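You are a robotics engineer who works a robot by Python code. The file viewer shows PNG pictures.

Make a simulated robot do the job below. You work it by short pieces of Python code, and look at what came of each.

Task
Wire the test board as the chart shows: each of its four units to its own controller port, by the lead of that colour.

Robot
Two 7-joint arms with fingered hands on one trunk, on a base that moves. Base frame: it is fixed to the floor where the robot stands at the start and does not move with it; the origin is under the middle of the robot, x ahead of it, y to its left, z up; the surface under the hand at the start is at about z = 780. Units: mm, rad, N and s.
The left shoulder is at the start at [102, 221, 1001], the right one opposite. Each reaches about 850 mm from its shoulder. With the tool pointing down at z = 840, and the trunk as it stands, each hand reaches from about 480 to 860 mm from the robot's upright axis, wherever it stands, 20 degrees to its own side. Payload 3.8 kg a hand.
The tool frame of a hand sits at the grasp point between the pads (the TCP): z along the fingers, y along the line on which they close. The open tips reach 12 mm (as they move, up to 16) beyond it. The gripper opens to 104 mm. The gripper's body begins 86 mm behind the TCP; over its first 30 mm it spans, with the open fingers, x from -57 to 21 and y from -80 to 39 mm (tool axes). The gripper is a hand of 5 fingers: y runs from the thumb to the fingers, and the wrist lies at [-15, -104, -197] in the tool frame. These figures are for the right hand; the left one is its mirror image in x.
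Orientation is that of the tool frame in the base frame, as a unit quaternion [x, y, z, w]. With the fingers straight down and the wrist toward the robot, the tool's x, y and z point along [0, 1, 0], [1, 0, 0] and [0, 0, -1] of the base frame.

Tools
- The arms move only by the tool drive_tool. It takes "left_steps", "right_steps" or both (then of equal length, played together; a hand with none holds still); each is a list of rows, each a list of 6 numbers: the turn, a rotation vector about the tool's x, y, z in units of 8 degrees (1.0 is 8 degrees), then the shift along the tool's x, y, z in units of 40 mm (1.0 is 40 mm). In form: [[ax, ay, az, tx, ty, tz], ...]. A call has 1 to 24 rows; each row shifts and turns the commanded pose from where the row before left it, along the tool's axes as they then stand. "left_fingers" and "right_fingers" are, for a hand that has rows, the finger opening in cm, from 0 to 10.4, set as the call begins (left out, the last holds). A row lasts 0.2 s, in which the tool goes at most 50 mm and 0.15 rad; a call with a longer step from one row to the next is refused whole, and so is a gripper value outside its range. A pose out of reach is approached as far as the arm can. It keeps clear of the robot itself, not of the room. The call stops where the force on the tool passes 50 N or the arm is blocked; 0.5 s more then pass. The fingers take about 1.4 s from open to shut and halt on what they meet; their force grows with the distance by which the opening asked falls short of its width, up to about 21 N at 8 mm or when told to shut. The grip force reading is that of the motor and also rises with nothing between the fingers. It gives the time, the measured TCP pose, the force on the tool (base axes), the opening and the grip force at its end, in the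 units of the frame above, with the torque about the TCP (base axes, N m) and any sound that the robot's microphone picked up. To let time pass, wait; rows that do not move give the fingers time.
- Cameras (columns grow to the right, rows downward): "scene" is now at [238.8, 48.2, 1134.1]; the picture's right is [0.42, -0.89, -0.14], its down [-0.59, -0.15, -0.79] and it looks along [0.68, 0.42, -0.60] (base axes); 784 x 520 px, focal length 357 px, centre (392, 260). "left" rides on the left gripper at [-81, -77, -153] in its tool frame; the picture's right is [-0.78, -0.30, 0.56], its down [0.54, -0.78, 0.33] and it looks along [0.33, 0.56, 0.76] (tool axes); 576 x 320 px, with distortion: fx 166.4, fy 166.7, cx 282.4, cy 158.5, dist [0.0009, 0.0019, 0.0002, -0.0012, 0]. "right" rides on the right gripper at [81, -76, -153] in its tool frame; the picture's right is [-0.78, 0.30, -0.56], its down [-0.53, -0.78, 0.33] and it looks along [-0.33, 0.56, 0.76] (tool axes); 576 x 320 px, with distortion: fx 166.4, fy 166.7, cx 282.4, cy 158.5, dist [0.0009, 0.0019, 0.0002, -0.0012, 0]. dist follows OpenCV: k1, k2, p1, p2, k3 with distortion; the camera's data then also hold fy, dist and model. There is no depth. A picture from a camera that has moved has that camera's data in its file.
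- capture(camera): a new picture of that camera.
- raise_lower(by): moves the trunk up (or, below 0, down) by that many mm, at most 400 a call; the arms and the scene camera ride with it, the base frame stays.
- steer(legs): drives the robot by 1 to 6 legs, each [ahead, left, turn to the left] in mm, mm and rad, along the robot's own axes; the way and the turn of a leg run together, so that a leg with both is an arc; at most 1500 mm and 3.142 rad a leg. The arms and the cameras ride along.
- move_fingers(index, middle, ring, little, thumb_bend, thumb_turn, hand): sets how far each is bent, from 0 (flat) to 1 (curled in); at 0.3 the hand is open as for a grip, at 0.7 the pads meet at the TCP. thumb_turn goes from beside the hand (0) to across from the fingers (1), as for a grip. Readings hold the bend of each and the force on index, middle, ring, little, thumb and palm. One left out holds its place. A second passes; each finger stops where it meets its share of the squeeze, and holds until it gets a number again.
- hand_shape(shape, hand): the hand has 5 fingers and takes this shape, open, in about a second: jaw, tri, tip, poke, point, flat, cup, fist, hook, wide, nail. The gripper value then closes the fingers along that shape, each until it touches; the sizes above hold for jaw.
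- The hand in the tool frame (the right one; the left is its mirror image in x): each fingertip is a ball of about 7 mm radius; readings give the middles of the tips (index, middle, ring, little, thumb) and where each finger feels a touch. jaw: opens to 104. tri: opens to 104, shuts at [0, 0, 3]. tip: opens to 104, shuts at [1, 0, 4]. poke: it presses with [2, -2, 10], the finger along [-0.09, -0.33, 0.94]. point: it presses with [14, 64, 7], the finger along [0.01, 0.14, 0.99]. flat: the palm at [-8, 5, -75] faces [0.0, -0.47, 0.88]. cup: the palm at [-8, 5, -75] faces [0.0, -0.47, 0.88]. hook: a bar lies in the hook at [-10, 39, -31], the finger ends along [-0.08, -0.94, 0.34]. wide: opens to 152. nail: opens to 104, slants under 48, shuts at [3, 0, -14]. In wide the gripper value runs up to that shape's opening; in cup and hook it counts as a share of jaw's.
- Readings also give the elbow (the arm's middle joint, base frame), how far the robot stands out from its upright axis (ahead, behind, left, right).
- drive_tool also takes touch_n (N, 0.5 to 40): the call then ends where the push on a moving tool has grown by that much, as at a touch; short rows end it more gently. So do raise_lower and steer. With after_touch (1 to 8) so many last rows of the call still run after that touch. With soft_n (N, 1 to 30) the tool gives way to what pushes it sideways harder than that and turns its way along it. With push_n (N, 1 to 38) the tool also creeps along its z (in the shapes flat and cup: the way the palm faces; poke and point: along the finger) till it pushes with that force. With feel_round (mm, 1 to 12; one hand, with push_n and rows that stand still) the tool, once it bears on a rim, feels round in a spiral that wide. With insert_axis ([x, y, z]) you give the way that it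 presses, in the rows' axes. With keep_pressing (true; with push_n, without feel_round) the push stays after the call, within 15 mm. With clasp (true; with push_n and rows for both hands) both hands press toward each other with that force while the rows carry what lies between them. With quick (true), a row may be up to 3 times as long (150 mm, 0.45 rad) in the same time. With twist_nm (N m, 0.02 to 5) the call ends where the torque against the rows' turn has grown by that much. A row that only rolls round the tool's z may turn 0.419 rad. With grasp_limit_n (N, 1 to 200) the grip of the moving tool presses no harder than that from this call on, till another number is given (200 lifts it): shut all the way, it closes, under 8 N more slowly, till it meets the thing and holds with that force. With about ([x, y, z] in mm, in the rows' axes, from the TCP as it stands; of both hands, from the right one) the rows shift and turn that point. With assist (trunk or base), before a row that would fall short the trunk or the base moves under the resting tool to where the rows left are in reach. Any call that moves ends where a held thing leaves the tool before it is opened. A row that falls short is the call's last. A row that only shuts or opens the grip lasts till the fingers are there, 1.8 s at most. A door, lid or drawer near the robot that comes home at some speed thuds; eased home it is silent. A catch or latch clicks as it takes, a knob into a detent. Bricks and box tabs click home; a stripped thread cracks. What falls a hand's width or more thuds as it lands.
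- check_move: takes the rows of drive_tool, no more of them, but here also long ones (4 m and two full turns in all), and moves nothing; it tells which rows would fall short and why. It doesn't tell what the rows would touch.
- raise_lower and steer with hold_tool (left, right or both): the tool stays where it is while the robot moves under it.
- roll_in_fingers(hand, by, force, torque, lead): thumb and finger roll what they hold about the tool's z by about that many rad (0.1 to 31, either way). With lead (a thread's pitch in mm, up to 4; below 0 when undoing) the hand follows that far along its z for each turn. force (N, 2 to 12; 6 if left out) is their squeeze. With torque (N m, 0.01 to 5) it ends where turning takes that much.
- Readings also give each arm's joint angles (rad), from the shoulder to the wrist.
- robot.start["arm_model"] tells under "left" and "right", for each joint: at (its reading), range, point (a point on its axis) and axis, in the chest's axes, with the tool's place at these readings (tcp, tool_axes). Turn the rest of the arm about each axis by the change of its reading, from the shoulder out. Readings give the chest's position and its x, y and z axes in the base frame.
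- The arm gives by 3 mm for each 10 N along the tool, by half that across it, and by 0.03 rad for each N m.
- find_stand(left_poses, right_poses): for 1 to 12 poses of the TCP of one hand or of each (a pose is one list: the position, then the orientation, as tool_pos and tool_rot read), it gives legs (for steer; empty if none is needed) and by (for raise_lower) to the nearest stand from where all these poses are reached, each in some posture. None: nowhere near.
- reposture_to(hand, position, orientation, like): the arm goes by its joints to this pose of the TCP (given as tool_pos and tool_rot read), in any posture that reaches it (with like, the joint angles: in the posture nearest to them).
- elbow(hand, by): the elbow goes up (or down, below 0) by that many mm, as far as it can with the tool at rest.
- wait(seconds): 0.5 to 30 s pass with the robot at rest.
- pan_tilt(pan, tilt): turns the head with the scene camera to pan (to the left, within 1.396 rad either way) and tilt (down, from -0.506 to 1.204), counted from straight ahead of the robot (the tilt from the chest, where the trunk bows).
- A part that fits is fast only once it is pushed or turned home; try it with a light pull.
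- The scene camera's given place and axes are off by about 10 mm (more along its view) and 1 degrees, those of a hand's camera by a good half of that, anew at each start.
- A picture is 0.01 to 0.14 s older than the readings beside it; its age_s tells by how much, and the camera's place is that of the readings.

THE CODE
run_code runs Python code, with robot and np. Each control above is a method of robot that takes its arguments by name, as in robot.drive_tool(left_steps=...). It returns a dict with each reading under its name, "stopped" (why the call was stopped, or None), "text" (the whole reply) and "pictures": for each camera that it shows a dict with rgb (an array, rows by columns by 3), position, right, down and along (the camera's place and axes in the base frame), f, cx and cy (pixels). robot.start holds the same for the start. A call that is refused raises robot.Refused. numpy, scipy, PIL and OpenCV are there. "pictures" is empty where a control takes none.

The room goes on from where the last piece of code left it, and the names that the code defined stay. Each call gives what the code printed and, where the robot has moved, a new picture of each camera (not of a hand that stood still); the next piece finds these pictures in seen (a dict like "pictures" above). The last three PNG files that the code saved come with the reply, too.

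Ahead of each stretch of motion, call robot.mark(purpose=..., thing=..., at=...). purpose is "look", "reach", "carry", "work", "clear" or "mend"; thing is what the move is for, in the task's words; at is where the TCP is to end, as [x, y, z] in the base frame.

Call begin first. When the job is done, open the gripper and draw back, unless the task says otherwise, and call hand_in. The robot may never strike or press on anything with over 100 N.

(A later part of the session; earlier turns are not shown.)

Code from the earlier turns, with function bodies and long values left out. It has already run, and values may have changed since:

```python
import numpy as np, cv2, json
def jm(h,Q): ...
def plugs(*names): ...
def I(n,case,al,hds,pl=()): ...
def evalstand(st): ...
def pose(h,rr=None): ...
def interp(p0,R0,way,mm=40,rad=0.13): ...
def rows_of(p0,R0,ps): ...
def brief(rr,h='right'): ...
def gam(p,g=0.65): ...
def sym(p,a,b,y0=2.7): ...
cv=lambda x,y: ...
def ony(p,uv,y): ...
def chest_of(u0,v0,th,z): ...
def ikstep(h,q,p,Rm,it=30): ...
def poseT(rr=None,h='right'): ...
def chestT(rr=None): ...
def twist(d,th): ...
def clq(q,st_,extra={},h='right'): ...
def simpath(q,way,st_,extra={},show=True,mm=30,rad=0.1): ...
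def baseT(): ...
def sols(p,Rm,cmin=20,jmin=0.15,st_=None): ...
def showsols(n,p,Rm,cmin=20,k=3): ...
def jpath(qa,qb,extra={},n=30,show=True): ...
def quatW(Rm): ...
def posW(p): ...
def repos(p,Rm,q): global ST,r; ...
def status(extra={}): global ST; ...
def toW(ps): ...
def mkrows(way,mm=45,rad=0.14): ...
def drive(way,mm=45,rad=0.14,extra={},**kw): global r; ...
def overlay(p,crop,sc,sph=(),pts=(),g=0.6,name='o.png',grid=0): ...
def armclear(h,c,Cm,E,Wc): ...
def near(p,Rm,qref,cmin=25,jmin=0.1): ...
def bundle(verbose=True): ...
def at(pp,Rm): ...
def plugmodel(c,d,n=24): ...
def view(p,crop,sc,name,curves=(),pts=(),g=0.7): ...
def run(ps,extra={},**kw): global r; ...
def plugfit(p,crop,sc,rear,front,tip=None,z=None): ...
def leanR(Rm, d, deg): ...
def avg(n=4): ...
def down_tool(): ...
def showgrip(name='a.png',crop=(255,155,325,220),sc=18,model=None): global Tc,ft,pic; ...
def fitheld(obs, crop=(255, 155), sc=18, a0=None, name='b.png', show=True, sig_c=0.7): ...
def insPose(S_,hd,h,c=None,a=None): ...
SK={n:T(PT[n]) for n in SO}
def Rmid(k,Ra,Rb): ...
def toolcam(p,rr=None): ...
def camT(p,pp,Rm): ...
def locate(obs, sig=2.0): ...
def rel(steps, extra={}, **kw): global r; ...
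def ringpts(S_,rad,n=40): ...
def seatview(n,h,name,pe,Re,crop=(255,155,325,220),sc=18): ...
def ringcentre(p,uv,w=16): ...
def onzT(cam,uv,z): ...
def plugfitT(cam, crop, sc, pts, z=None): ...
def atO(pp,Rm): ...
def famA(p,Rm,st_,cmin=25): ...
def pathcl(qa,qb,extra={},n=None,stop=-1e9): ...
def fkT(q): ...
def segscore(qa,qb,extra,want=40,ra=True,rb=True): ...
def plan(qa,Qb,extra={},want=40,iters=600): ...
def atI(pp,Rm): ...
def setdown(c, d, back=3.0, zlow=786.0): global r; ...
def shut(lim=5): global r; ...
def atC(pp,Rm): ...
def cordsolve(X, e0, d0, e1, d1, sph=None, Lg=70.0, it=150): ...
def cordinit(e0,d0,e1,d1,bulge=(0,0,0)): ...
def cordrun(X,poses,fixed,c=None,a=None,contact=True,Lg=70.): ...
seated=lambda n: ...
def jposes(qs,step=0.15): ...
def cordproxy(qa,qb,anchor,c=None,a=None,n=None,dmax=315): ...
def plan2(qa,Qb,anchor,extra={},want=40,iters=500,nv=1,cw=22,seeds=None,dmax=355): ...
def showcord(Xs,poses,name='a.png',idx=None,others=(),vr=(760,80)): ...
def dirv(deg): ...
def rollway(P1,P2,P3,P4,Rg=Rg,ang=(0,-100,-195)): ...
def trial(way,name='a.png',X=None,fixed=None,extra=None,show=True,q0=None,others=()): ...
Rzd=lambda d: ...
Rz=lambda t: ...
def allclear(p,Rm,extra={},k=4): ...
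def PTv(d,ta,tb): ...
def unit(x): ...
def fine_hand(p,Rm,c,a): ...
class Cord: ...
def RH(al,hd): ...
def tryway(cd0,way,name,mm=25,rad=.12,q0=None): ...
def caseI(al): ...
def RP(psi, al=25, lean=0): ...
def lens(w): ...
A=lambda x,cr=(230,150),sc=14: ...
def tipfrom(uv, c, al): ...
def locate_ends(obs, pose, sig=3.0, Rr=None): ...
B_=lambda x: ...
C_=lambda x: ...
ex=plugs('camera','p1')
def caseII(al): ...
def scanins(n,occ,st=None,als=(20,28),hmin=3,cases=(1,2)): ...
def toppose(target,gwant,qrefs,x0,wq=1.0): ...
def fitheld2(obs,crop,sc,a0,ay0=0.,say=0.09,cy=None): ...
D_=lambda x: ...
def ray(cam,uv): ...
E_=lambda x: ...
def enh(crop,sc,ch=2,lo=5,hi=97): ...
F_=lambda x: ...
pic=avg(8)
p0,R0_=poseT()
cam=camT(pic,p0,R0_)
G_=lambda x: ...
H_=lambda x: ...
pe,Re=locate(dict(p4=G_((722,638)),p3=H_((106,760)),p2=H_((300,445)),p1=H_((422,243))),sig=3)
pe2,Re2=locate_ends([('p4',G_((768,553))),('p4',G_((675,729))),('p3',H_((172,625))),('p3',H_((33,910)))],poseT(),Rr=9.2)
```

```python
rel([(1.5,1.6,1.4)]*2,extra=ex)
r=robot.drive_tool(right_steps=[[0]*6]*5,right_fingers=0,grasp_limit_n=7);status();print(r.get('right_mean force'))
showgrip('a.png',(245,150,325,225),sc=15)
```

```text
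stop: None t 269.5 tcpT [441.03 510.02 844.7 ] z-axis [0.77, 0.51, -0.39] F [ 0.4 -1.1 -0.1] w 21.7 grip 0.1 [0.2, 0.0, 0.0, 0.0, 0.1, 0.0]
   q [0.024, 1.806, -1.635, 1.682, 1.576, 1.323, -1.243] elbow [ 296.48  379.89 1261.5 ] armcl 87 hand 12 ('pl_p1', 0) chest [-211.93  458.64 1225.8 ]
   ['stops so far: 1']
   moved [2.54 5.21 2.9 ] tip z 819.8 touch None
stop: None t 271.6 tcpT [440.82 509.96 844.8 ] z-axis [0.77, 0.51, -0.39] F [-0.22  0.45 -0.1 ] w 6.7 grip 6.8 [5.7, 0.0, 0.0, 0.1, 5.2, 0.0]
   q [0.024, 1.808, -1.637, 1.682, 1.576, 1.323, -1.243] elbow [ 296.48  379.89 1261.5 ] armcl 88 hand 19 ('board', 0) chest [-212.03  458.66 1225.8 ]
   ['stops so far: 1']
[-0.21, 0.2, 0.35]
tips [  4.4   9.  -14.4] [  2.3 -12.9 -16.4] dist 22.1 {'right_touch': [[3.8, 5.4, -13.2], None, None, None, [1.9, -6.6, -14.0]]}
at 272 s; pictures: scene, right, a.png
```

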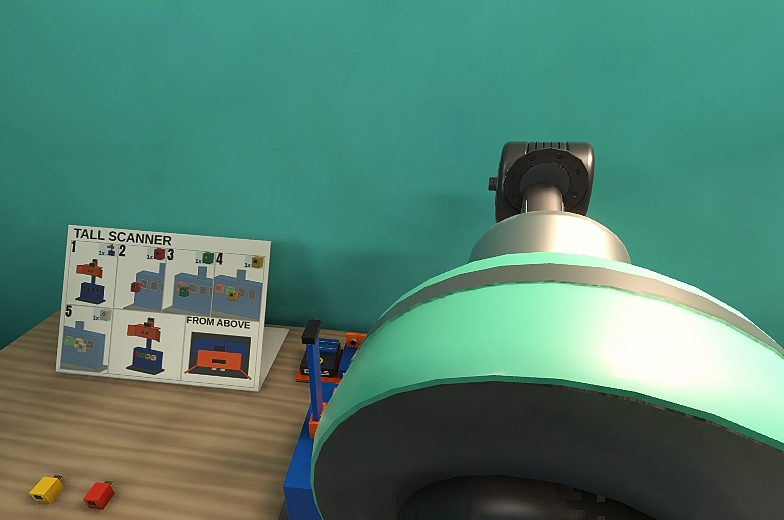

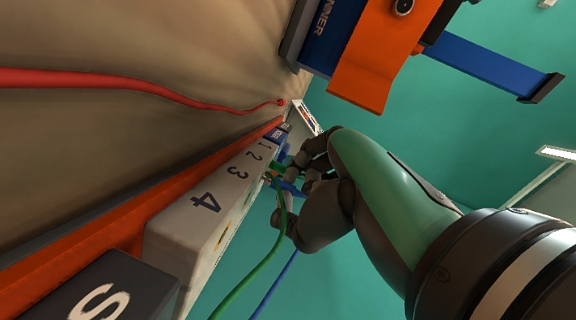

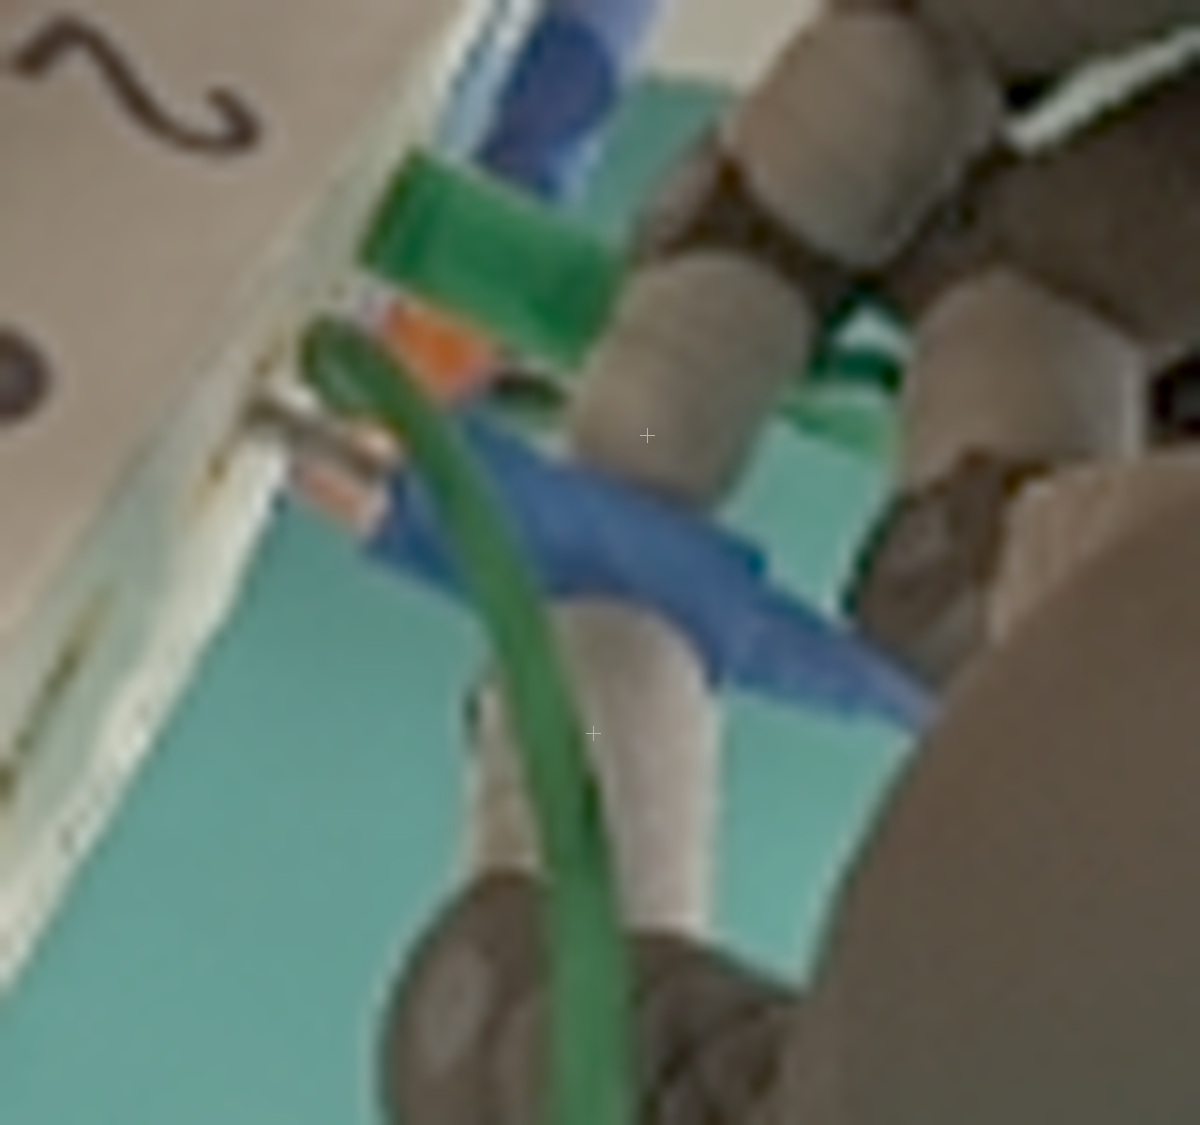

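```python
robot.mark(purpose='work',thing='blue plug home in port 2',at=posW(poseT()[0]-[0,0,15]))
rel([(-.04,-.03,-1.5)]*8+[(0,0,0)]*2,extra=ex,grasp_limit_n=18,touch_n=17)
print(r.get('right_mean force'),r['right_torque'])
showgrip('a.png',(255,160,320,210),sc=18)
```

```text
stop: None t 273.8 tcpT [440.86 509.65 839.5 ] z-axis [0.77, 0.51, -0.38] F [-1.03 -2.14 13.2 ] w 6.2 grip 18.8 [16.0, 0.0, 0.0, 0.0, 18.2, 0.1]
   q [0.024, 1.778, -1.637, 1.658, 1.58, 1.326, -1.244] elbow [ 295.81  379.61 1254.4 ] armcl 82 hand 13 ('board', 0) chest [-214.43  459.43 1225.6 ]
   ['stops so far: 1']
   moved [ 0.04 -0.31 -5.3 ] tip z 814.6 touch [[2.6, 5.2, -14.4], None, None, None, [0.4, -8.0, -15.1]]
[-0.57, -1.16, 13.02] [-0.11, 0.11, -0.02]
tips [  4.4   9.  -14.4] [  0.9 -11.6 -16.5] dist 21.0 {'right_touch': [[2.6, 5.2, -14.4], None, None, None, [0.4, -8.0, -15.1]]}
at 274 s; pictures: scene, right, a.png
```

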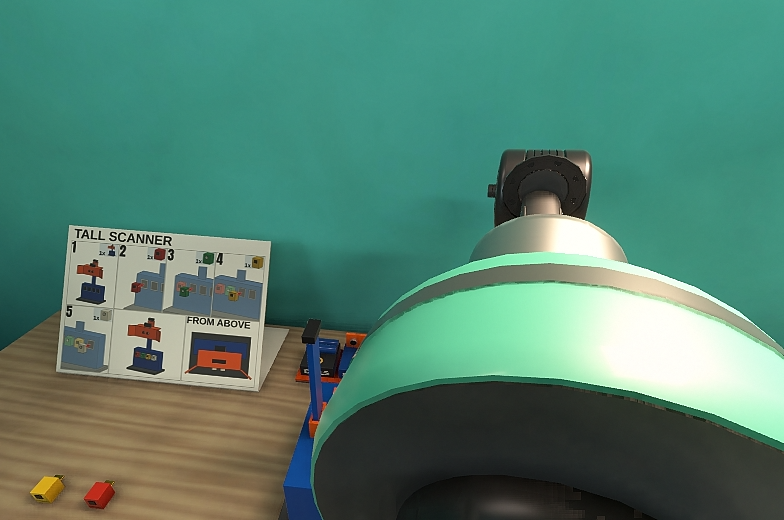

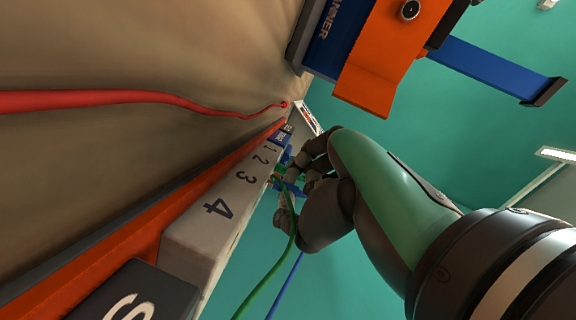

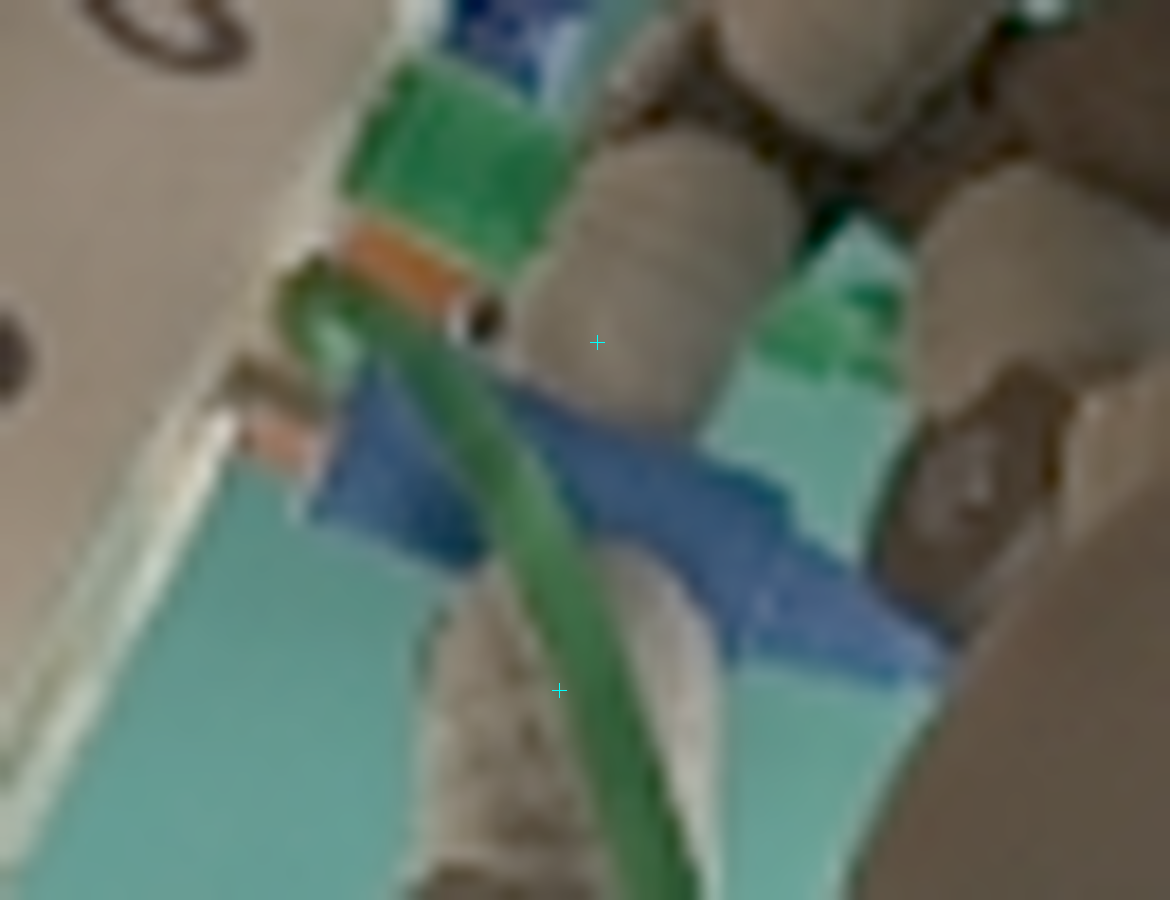

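```python
rel([(-.05,-.1,-1.3)]*7+[(0,0,0)],extra=ex,touch_n=10)
print(r.get('right_mean force'),r['right_torque'])
showgrip('a.png',(255,160,320,210),sc=18)
```

```text
stop: None t 275.6 tcpT [439.91 507.39 832.5 ] z-axis [0.77, 0.51, -0.38] F [-1.72 -0.99 16.8 ] w 6.3 grip 17.6 [17.2, 0.1, 0.1, 0.0, 19.0, 0.0]
   q [0.023, 1.754, -1.637, 1.634, 1.581, 1.33, -1.248] elbow [ 298.5   377.16 1248.1 ] armcl 74 hand 5 ('board', 0) chest [-214.3   458.49 1224.  ]
   ['stops so far: 1']
   moved [-0.95 -2.26 -7.  ] tip z 807.5 touch [[3.5, 3.7, -13.0], None, None, None, [0.6, -6.9, -15.4]]
None [-0.14, 0.15, 0.03]
tips [  4.4   9.  -14.4] [  0.3 -12.6 -15.4] dist 22.0 {'right_touch': [[3.5, 3.7, -13.0], None, None, None, [0.6, -6.9, -15.4]]}
at 276 s; pictures: scene, right, a.png
```

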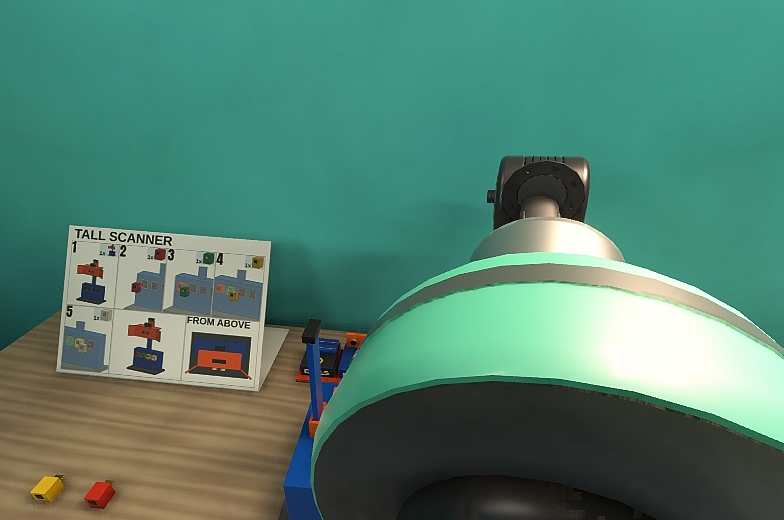

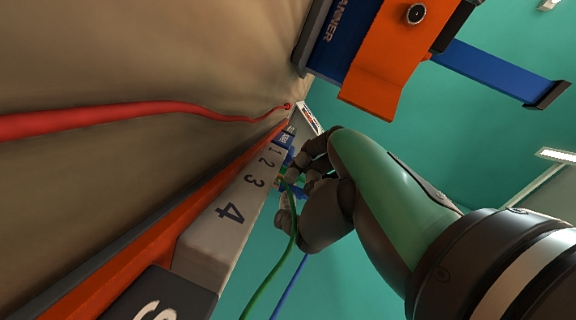

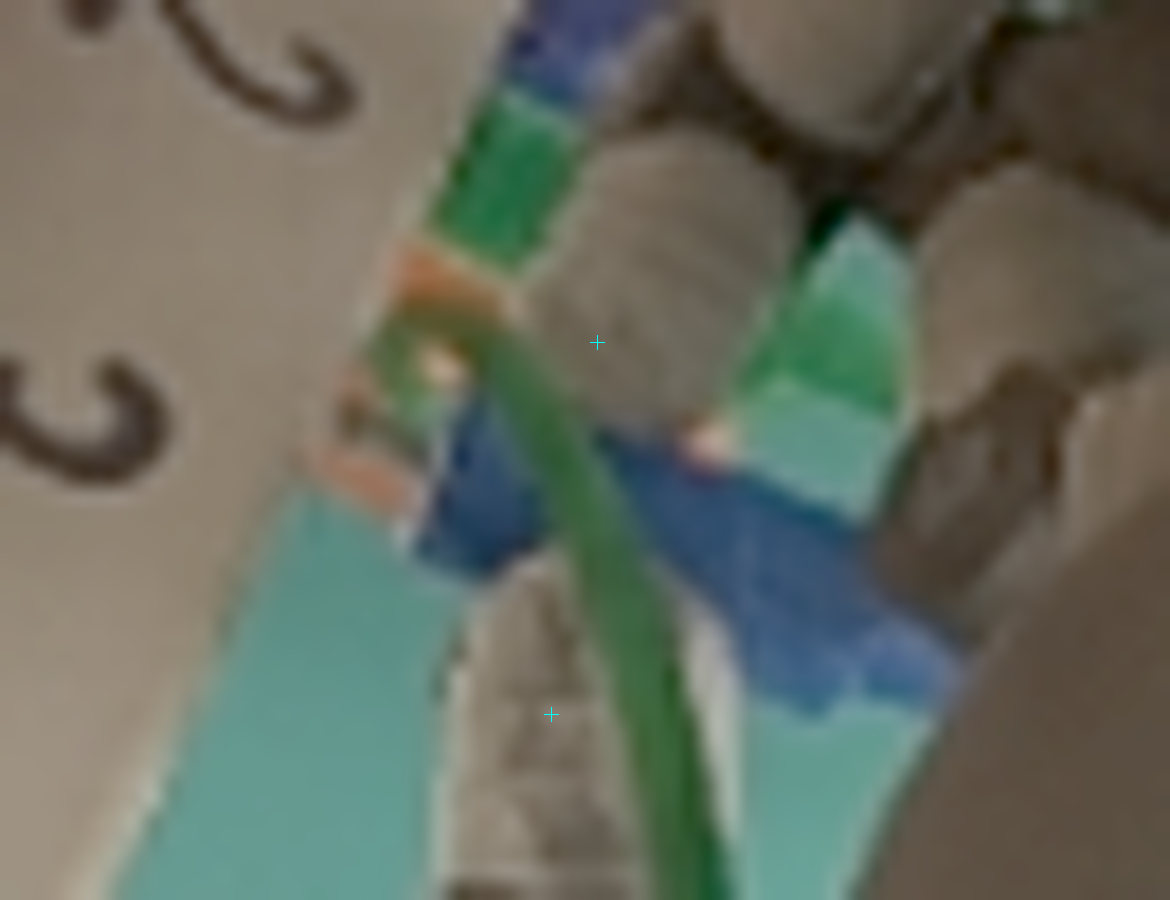

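```python
import inspect
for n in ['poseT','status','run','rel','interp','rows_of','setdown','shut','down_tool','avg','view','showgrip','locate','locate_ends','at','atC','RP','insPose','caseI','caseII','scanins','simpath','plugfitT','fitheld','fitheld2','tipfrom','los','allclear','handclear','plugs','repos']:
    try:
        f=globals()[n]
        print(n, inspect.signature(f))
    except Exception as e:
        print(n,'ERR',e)
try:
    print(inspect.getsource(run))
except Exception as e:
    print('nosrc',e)
status()
```

```text
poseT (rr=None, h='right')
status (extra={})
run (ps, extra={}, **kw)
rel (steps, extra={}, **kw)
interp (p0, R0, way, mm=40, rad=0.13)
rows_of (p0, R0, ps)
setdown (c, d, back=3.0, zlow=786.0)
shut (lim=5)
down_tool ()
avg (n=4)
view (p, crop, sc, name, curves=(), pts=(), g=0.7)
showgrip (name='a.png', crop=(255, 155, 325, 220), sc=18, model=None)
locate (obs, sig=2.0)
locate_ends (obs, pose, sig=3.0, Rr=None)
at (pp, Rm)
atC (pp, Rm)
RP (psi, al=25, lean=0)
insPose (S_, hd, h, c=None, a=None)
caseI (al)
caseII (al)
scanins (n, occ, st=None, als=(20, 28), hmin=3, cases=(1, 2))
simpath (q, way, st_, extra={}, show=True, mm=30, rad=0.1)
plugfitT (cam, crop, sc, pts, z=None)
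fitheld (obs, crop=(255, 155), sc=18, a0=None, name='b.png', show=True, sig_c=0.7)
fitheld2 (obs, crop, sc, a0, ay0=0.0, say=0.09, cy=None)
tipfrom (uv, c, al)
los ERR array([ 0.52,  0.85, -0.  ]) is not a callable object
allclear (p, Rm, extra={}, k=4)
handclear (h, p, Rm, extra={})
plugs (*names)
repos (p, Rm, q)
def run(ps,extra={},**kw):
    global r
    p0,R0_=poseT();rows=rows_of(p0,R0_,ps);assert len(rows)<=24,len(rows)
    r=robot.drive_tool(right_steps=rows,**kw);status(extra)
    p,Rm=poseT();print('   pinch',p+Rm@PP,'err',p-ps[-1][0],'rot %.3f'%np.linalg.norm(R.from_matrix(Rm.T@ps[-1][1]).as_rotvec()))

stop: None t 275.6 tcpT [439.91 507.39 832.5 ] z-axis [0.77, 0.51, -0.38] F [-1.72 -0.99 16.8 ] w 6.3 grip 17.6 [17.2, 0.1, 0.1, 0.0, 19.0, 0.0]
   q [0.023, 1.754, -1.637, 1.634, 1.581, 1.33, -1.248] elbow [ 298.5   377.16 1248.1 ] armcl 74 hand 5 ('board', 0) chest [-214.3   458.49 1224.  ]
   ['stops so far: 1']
at 276 s; pictures: none, as the robot has not moved
```

```python
pic=avg(4)
print(type(pic), pic.keys() if hasattr(pic,'keys') else None)
from PIL import Image
im=Image.fromarray(np.clip(pic['rgb'],0,255).astype(np.uint8))
im.resize((1152,640),Image.LANCZOS).save('a.png')
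im.crop((235,135,355,255)).resize((1080,1080),Image.LANCZOS).save('b.png')
s=robot.capture(camera='scene')
Image.fromarray(s['pictures']['scene']['rgb']).resize((1176,780),Image.LANCZOS).save('c.png')
```

```text
<class 'dict'> dict_keys(['position', 'right', 'down', 'along', 'f', 'cx', 'cy', 'fy', 'dist', 'model', 'age_s', 'rgb'])
at 276 s; pictures: a.png, b.png, c.png
```

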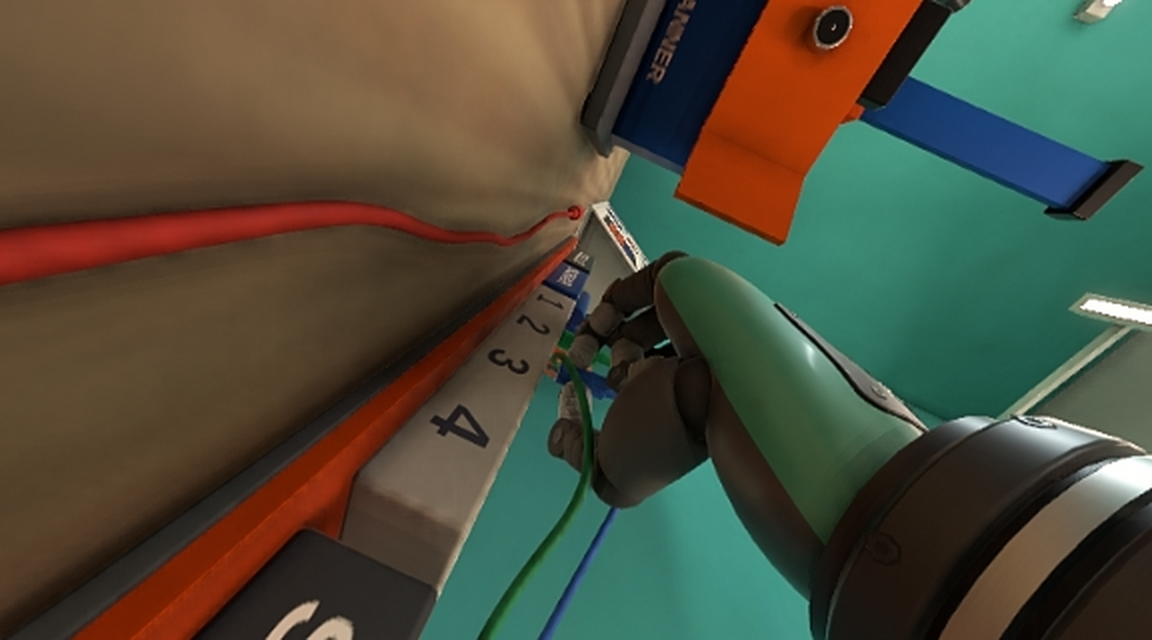

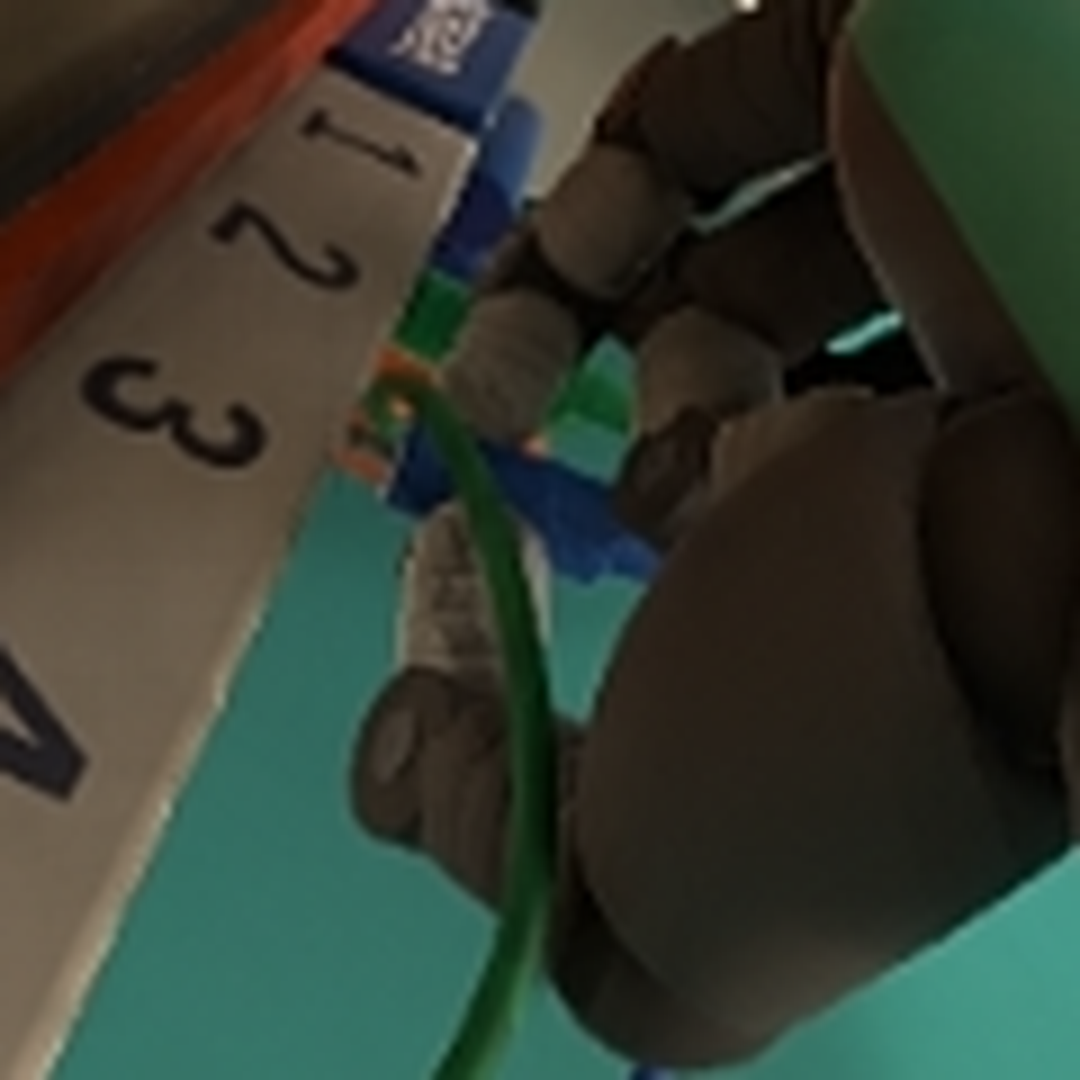

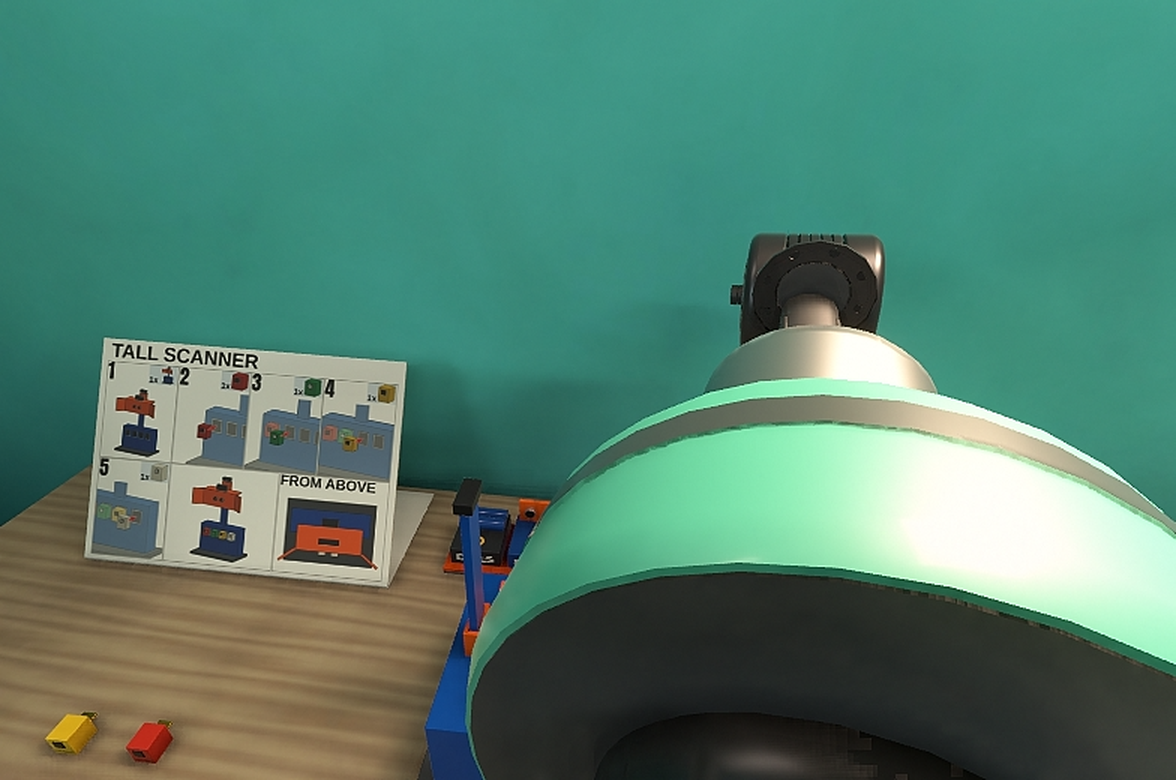

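```python
pic=avg(6)
cam=camT(pic,*poseT())
view(cam,(262,160,312,205),22,'a.png',g=0.5)
view(cam,(262,160,312,205),22,'b.png',plugmodel(np.r_[SK['p2'][:2],820+12.5+6],[0,0,-1.])+plugmodel(np.r_[SK['p1'][:2],820+12.5],[0,0,-1.]),g=0.5)
print(SK); print(r['right_touch'], cam['position'])
print(r['text'])
```

```text
{'camera': array([433.75, 271.14, 820.04]), 'servo': array([432.61, 350.92, 820.1 ]), 'p4': array([431.69, 421.25, 820.07]), 'p3': array([431.31, 459.35, 820.08]), 'p2': array([430.91, 497.45, 820.09]), 'p1': array([430.43, 535.78, 820.13]), 'sonar': array([429.52, 605.34, 820.13]), 'cells': array([428.57, 684.58, 820.09])}
[[3.5, 3.7, -13.0], None, None, None, [0.6, -6.9, -15.4]] [342.98 351.05 820.45]
time_s: 275.6
left_tool_pos: [-203.4, 692.1, 1309.2]
left_tool_rot: [0.07, 0.92, -0.324, 0.207]
left_ft_force: [0.0, -0.1, -0.4]
left_torque: [-0.02, 0.02, -0.01]
left_gripper_width: 103.7
left_finger_force: 0.0
left_shape: jaw
left_bend: [0.3, 0.3, 0.3, 0.3, 0.3, 0.97]
left_finger forces: [0.0, 0.0, 0.0, 0.1, 0.0, 0.0]
left_fingertips: [[-5.2, 57.9, 3.3], [11.0, 59.3, 3.2], [28.2, 60.2, 0.2], [43.4, 57.2, -18.8], [0.4, -58.9, 3.1]]
left_joint angles: [0.271, 1.871, 0.407, 1.688, 2.459, -1.962, 0.524]
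left_elbow: [-367.0, 465.5, 1323.0]
right_tool_pos: [758.6, 569.1, 832.5]
right_tool_rot: [-0.342, 0.758, 0.194, 0.521]
right_ft_force: [-1.5, -1.3, 16.8]
right_torque: [-0.14, 0.15, 0.03]
right_gripper_width: 6.3
right_finger_force: 17.6
right_shape: nail
right_bend: [0.75, 1.0, 1.0, 1.0, 0.5, 1.0]
right_finger forces: [17.2, 0.1, 0.1, 0.0, 19.0, 0.0]
right_fingertips: [[4.4, 9.0, -14.4], [-9.1, -1.6, -59.2], [-24.8, -5.8, -64.6], [-37.3, -6.0, -69.7], [0.3, -12.6, -15.4]]
right_touch: [[3.5, 3.7, -13.0], -, -, -, [0.6, -6.9, -15.4]]
right_joint angles: [0.023, 1.754, -1.637, 1.634, 1.581, 1.33, -1.248]
right_elbow: [644.6, 414.3, 1248.1]
right joints allow a turn about the tool's z of: [2.793, -1.396]
trunk travel left (down, up): [-296.0, 160.0]
robot x, y, heading: [131.3, 406.9, 1.531]
stands out: [358.0, 365.0, 566.0, 647.0]
chest position: [125.7, 396.4, 1224.0]
chest axes: [[0.0431, 0.9967, -0.0682], [-0.9991, 0.043, -0.002], [0.0009, 0.0683, 0.9977]]
head pan, tilt: [-1.25, 0.501]
stops so far: 1
at 276 s; pictures: a.png, b.png
```

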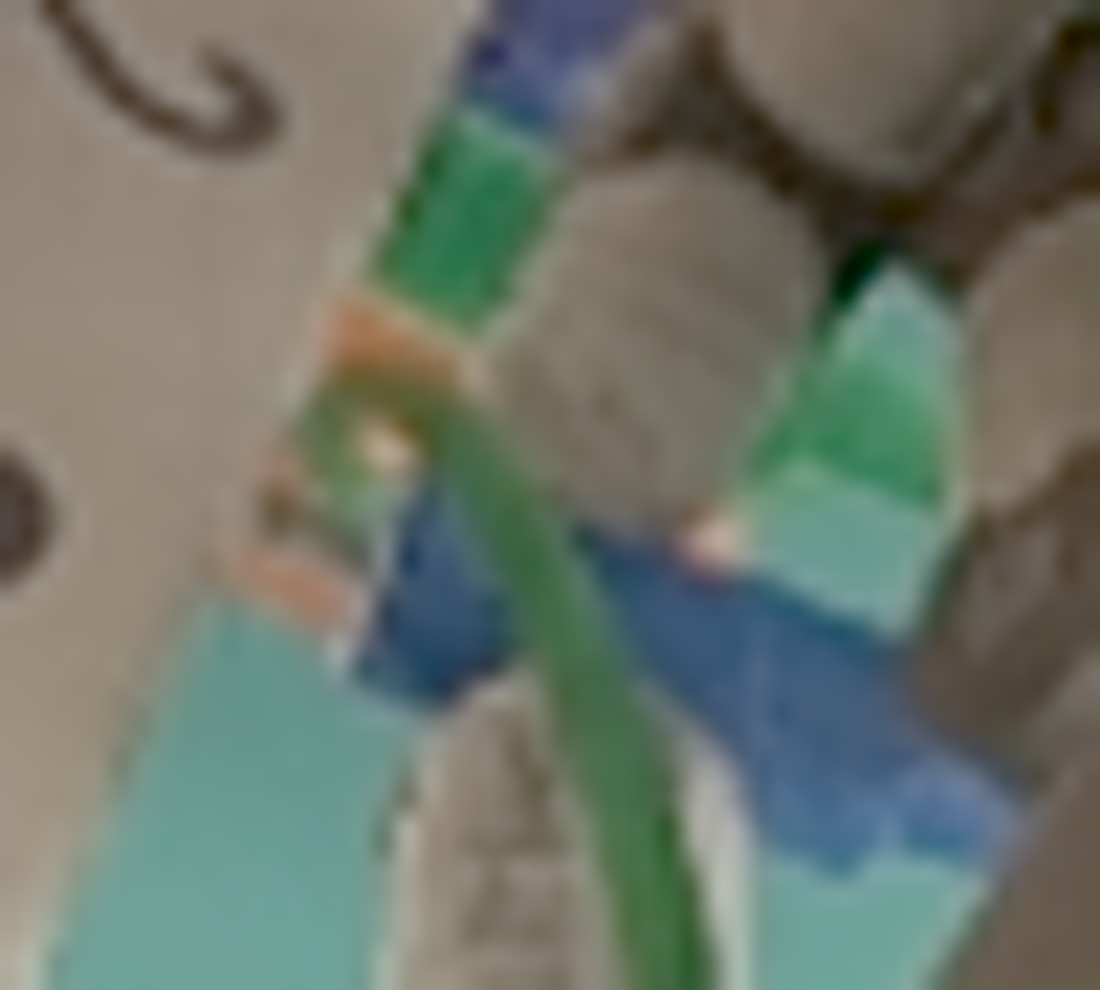

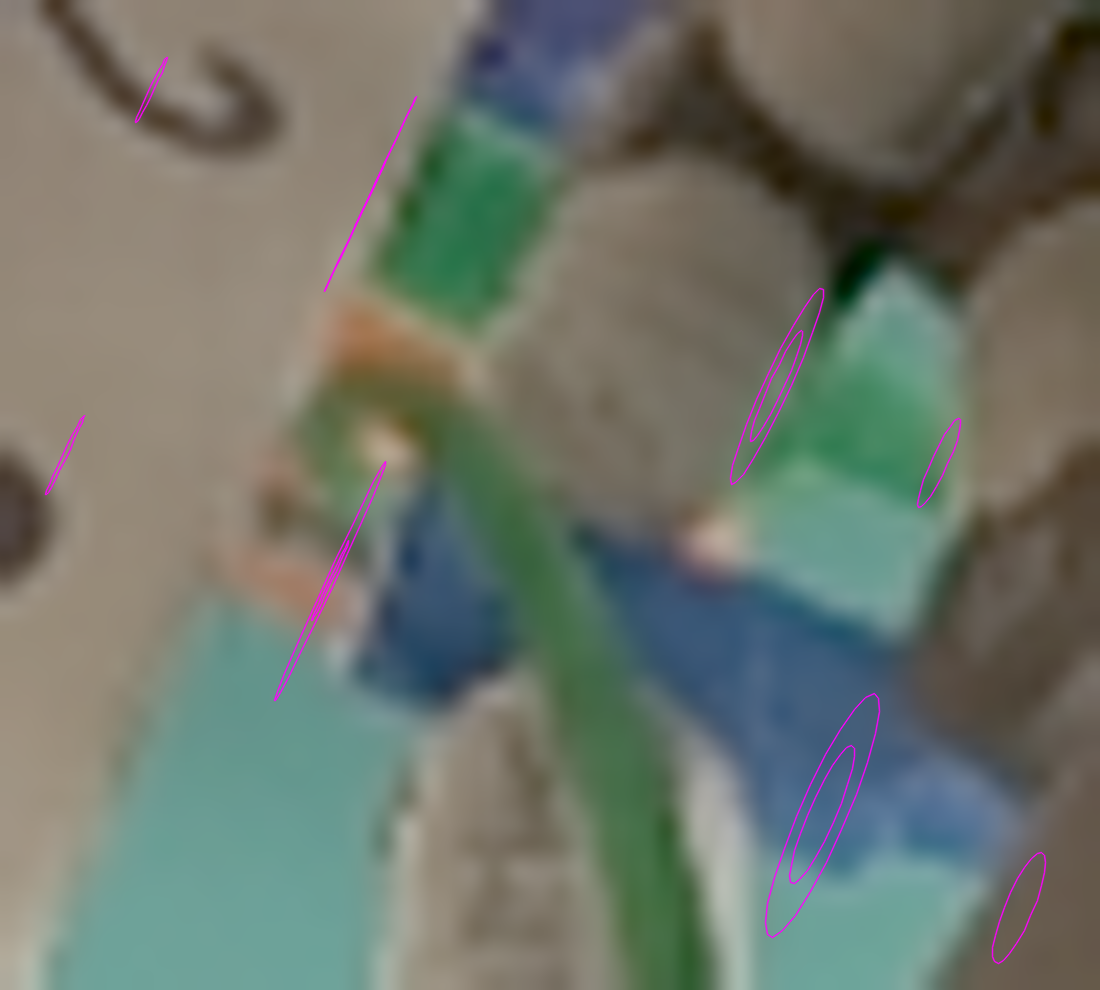

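```python
p,Rm=poseT()
robot.mark(purpose='mend',thing='blue lead plug in port 2',at=posW(p+[0,0,20]))
rel([(0,0,3)]*3,extra=plugs('camera','p1'))
pic=avg(4);cam=camT(pic,*poseT())
view(cam,(255,150,325,215),16,'a.png',g=0.5)
print(r['right_fingertips'])
```

```text
stop: None t 276.6 tcpT [440.54 507.47 833.9 ] z-axis [0.77, 0.51, -0.39] F [-1.33 -1.07  1.7 ] w 5.9 grip 18.4 [16.0, 0.1, 0.0, 0.0, 15.9, 0.0]
   q [0.021, 1.77, -1.639, 1.651, 1.58, 1.328, -1.248] elbow [ 294.55  377.82 1251.9 ] armcl 77 hand 7 ('board', 0) chest [-211.57  460.   1224.1 ]
   ['stops so far: 1']
   moved [0.63 0.08 1.4 ] tip z 809.0 touch [[4.2, 4.0, -13.0], None, None, None, [1.3, -6.8, -15.1]]
[[4.4, 9.0, -14.4], [-9.1, -1.6, -59.2], [-24.8, -5.8, -64.6], [-37.3, -6.0, -69.7], [2.0, -12.4, -16.4]]
at 277 s; pictures: scene, a.png
```

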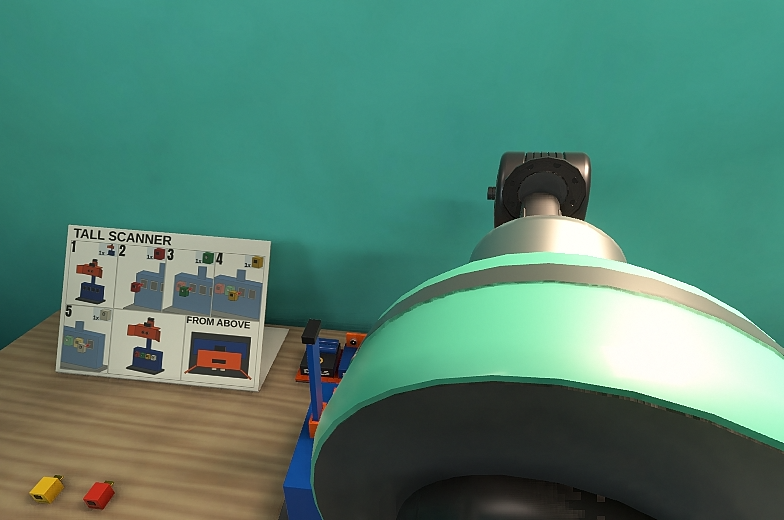

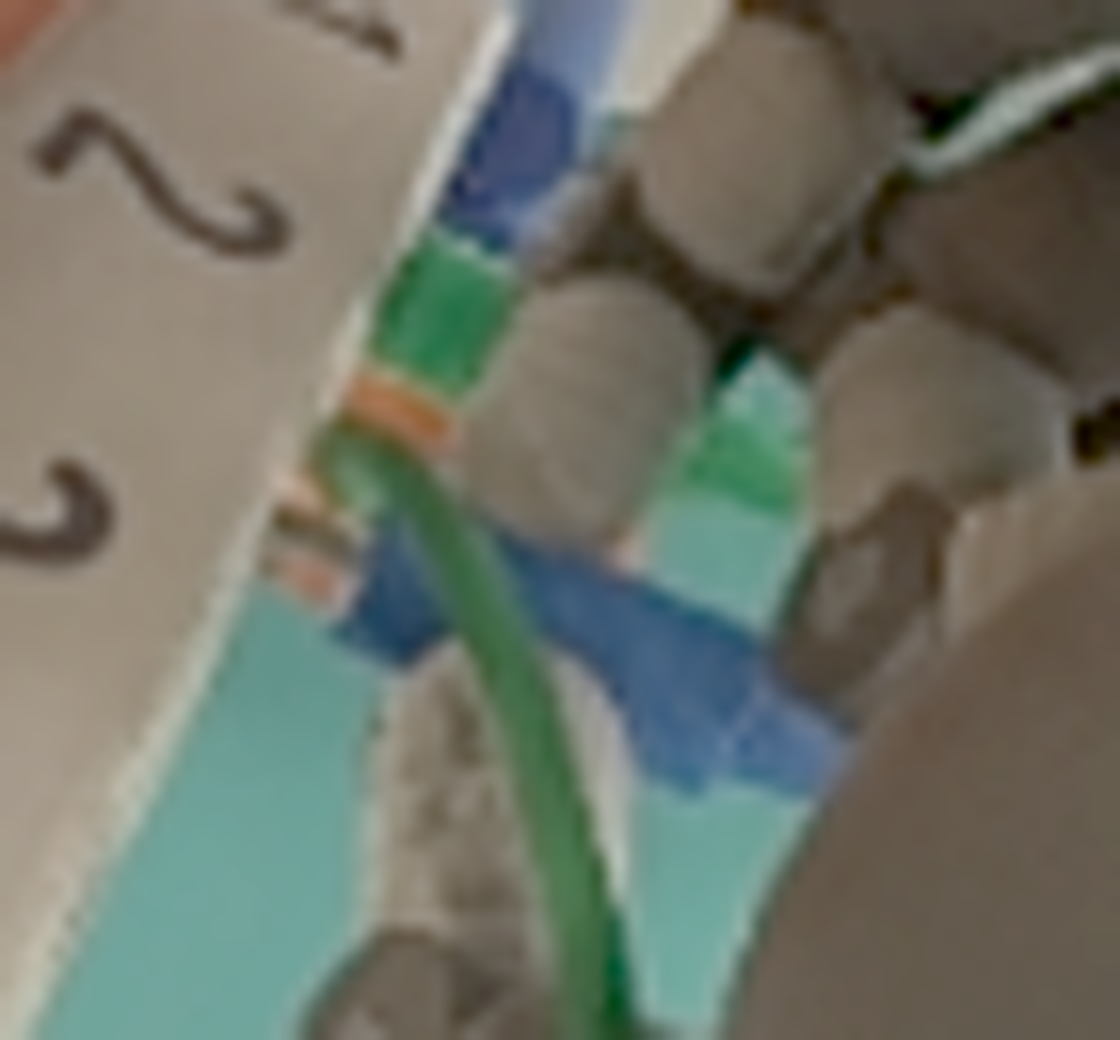

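```python
ex=plugs('camera','p1')
rel([(0,0,0),(0,0,0),(0,0,0),(0,0,5),(0,0,6),(0,0,6),(0,0,3)],extra=ex,right_fingers=2.0)
pic=avg(4);cam=camT(pic,*poseT());p,Rm=poseT()
ft=np.array(r['right_fingertips']);print(ft, p+Rm@ft[0],p+Rm@ft[4],p+Rm@(ft[0]+ft[4])/2)
view(cam,(235,140,315,215),14,'a.png',g=0.5)
view(cam,(235,140,315,215),14,'b.png',plugmodel(np.r_[SK['p2'][:2],820+12.5+6],[0,0,-1.])+plugmodel(np.r_[SK['p1'][:2],820+12.5],[0,0,-1.]),g=0.5)
```

```text
stop: None t 279.0 tcpT [442.3  508.66 853.7 ] z-axis [0.77, 0.51, -0.39] F [-0.04 -0.71  0.2 ] w 20.9 grip 0.0 [0.1, 0.1, 0.1, 0.0, 0.1, 0.0]
   q [0.021, 1.836, -1.635, 1.709, 1.574, 1.326, -1.239] elbow [ 294.41  378.66 1270.5 ] armcl 93 hand 11 ('pl_p1', 0) chest [-211.66  460.02 1224.2 ]
   ['stops so far: 1']
   moved [ 1.76  1.19 19.8 ] tip z 828.8 touch None
[[  2.7  18.2 -14.3]
 [ -8.9  -4.6 -46.7]
 [-25.1  -6.3 -54.7]
 [-35.7  -7.5 -61.6]
 [  2.5 -17.5 -15. ]] [420.09 515.46 855.58] [440.14 486.04 858.34] [430.12 500.75 856.96]
at 279 s; pictures: scene, right, a.png, b.png
```

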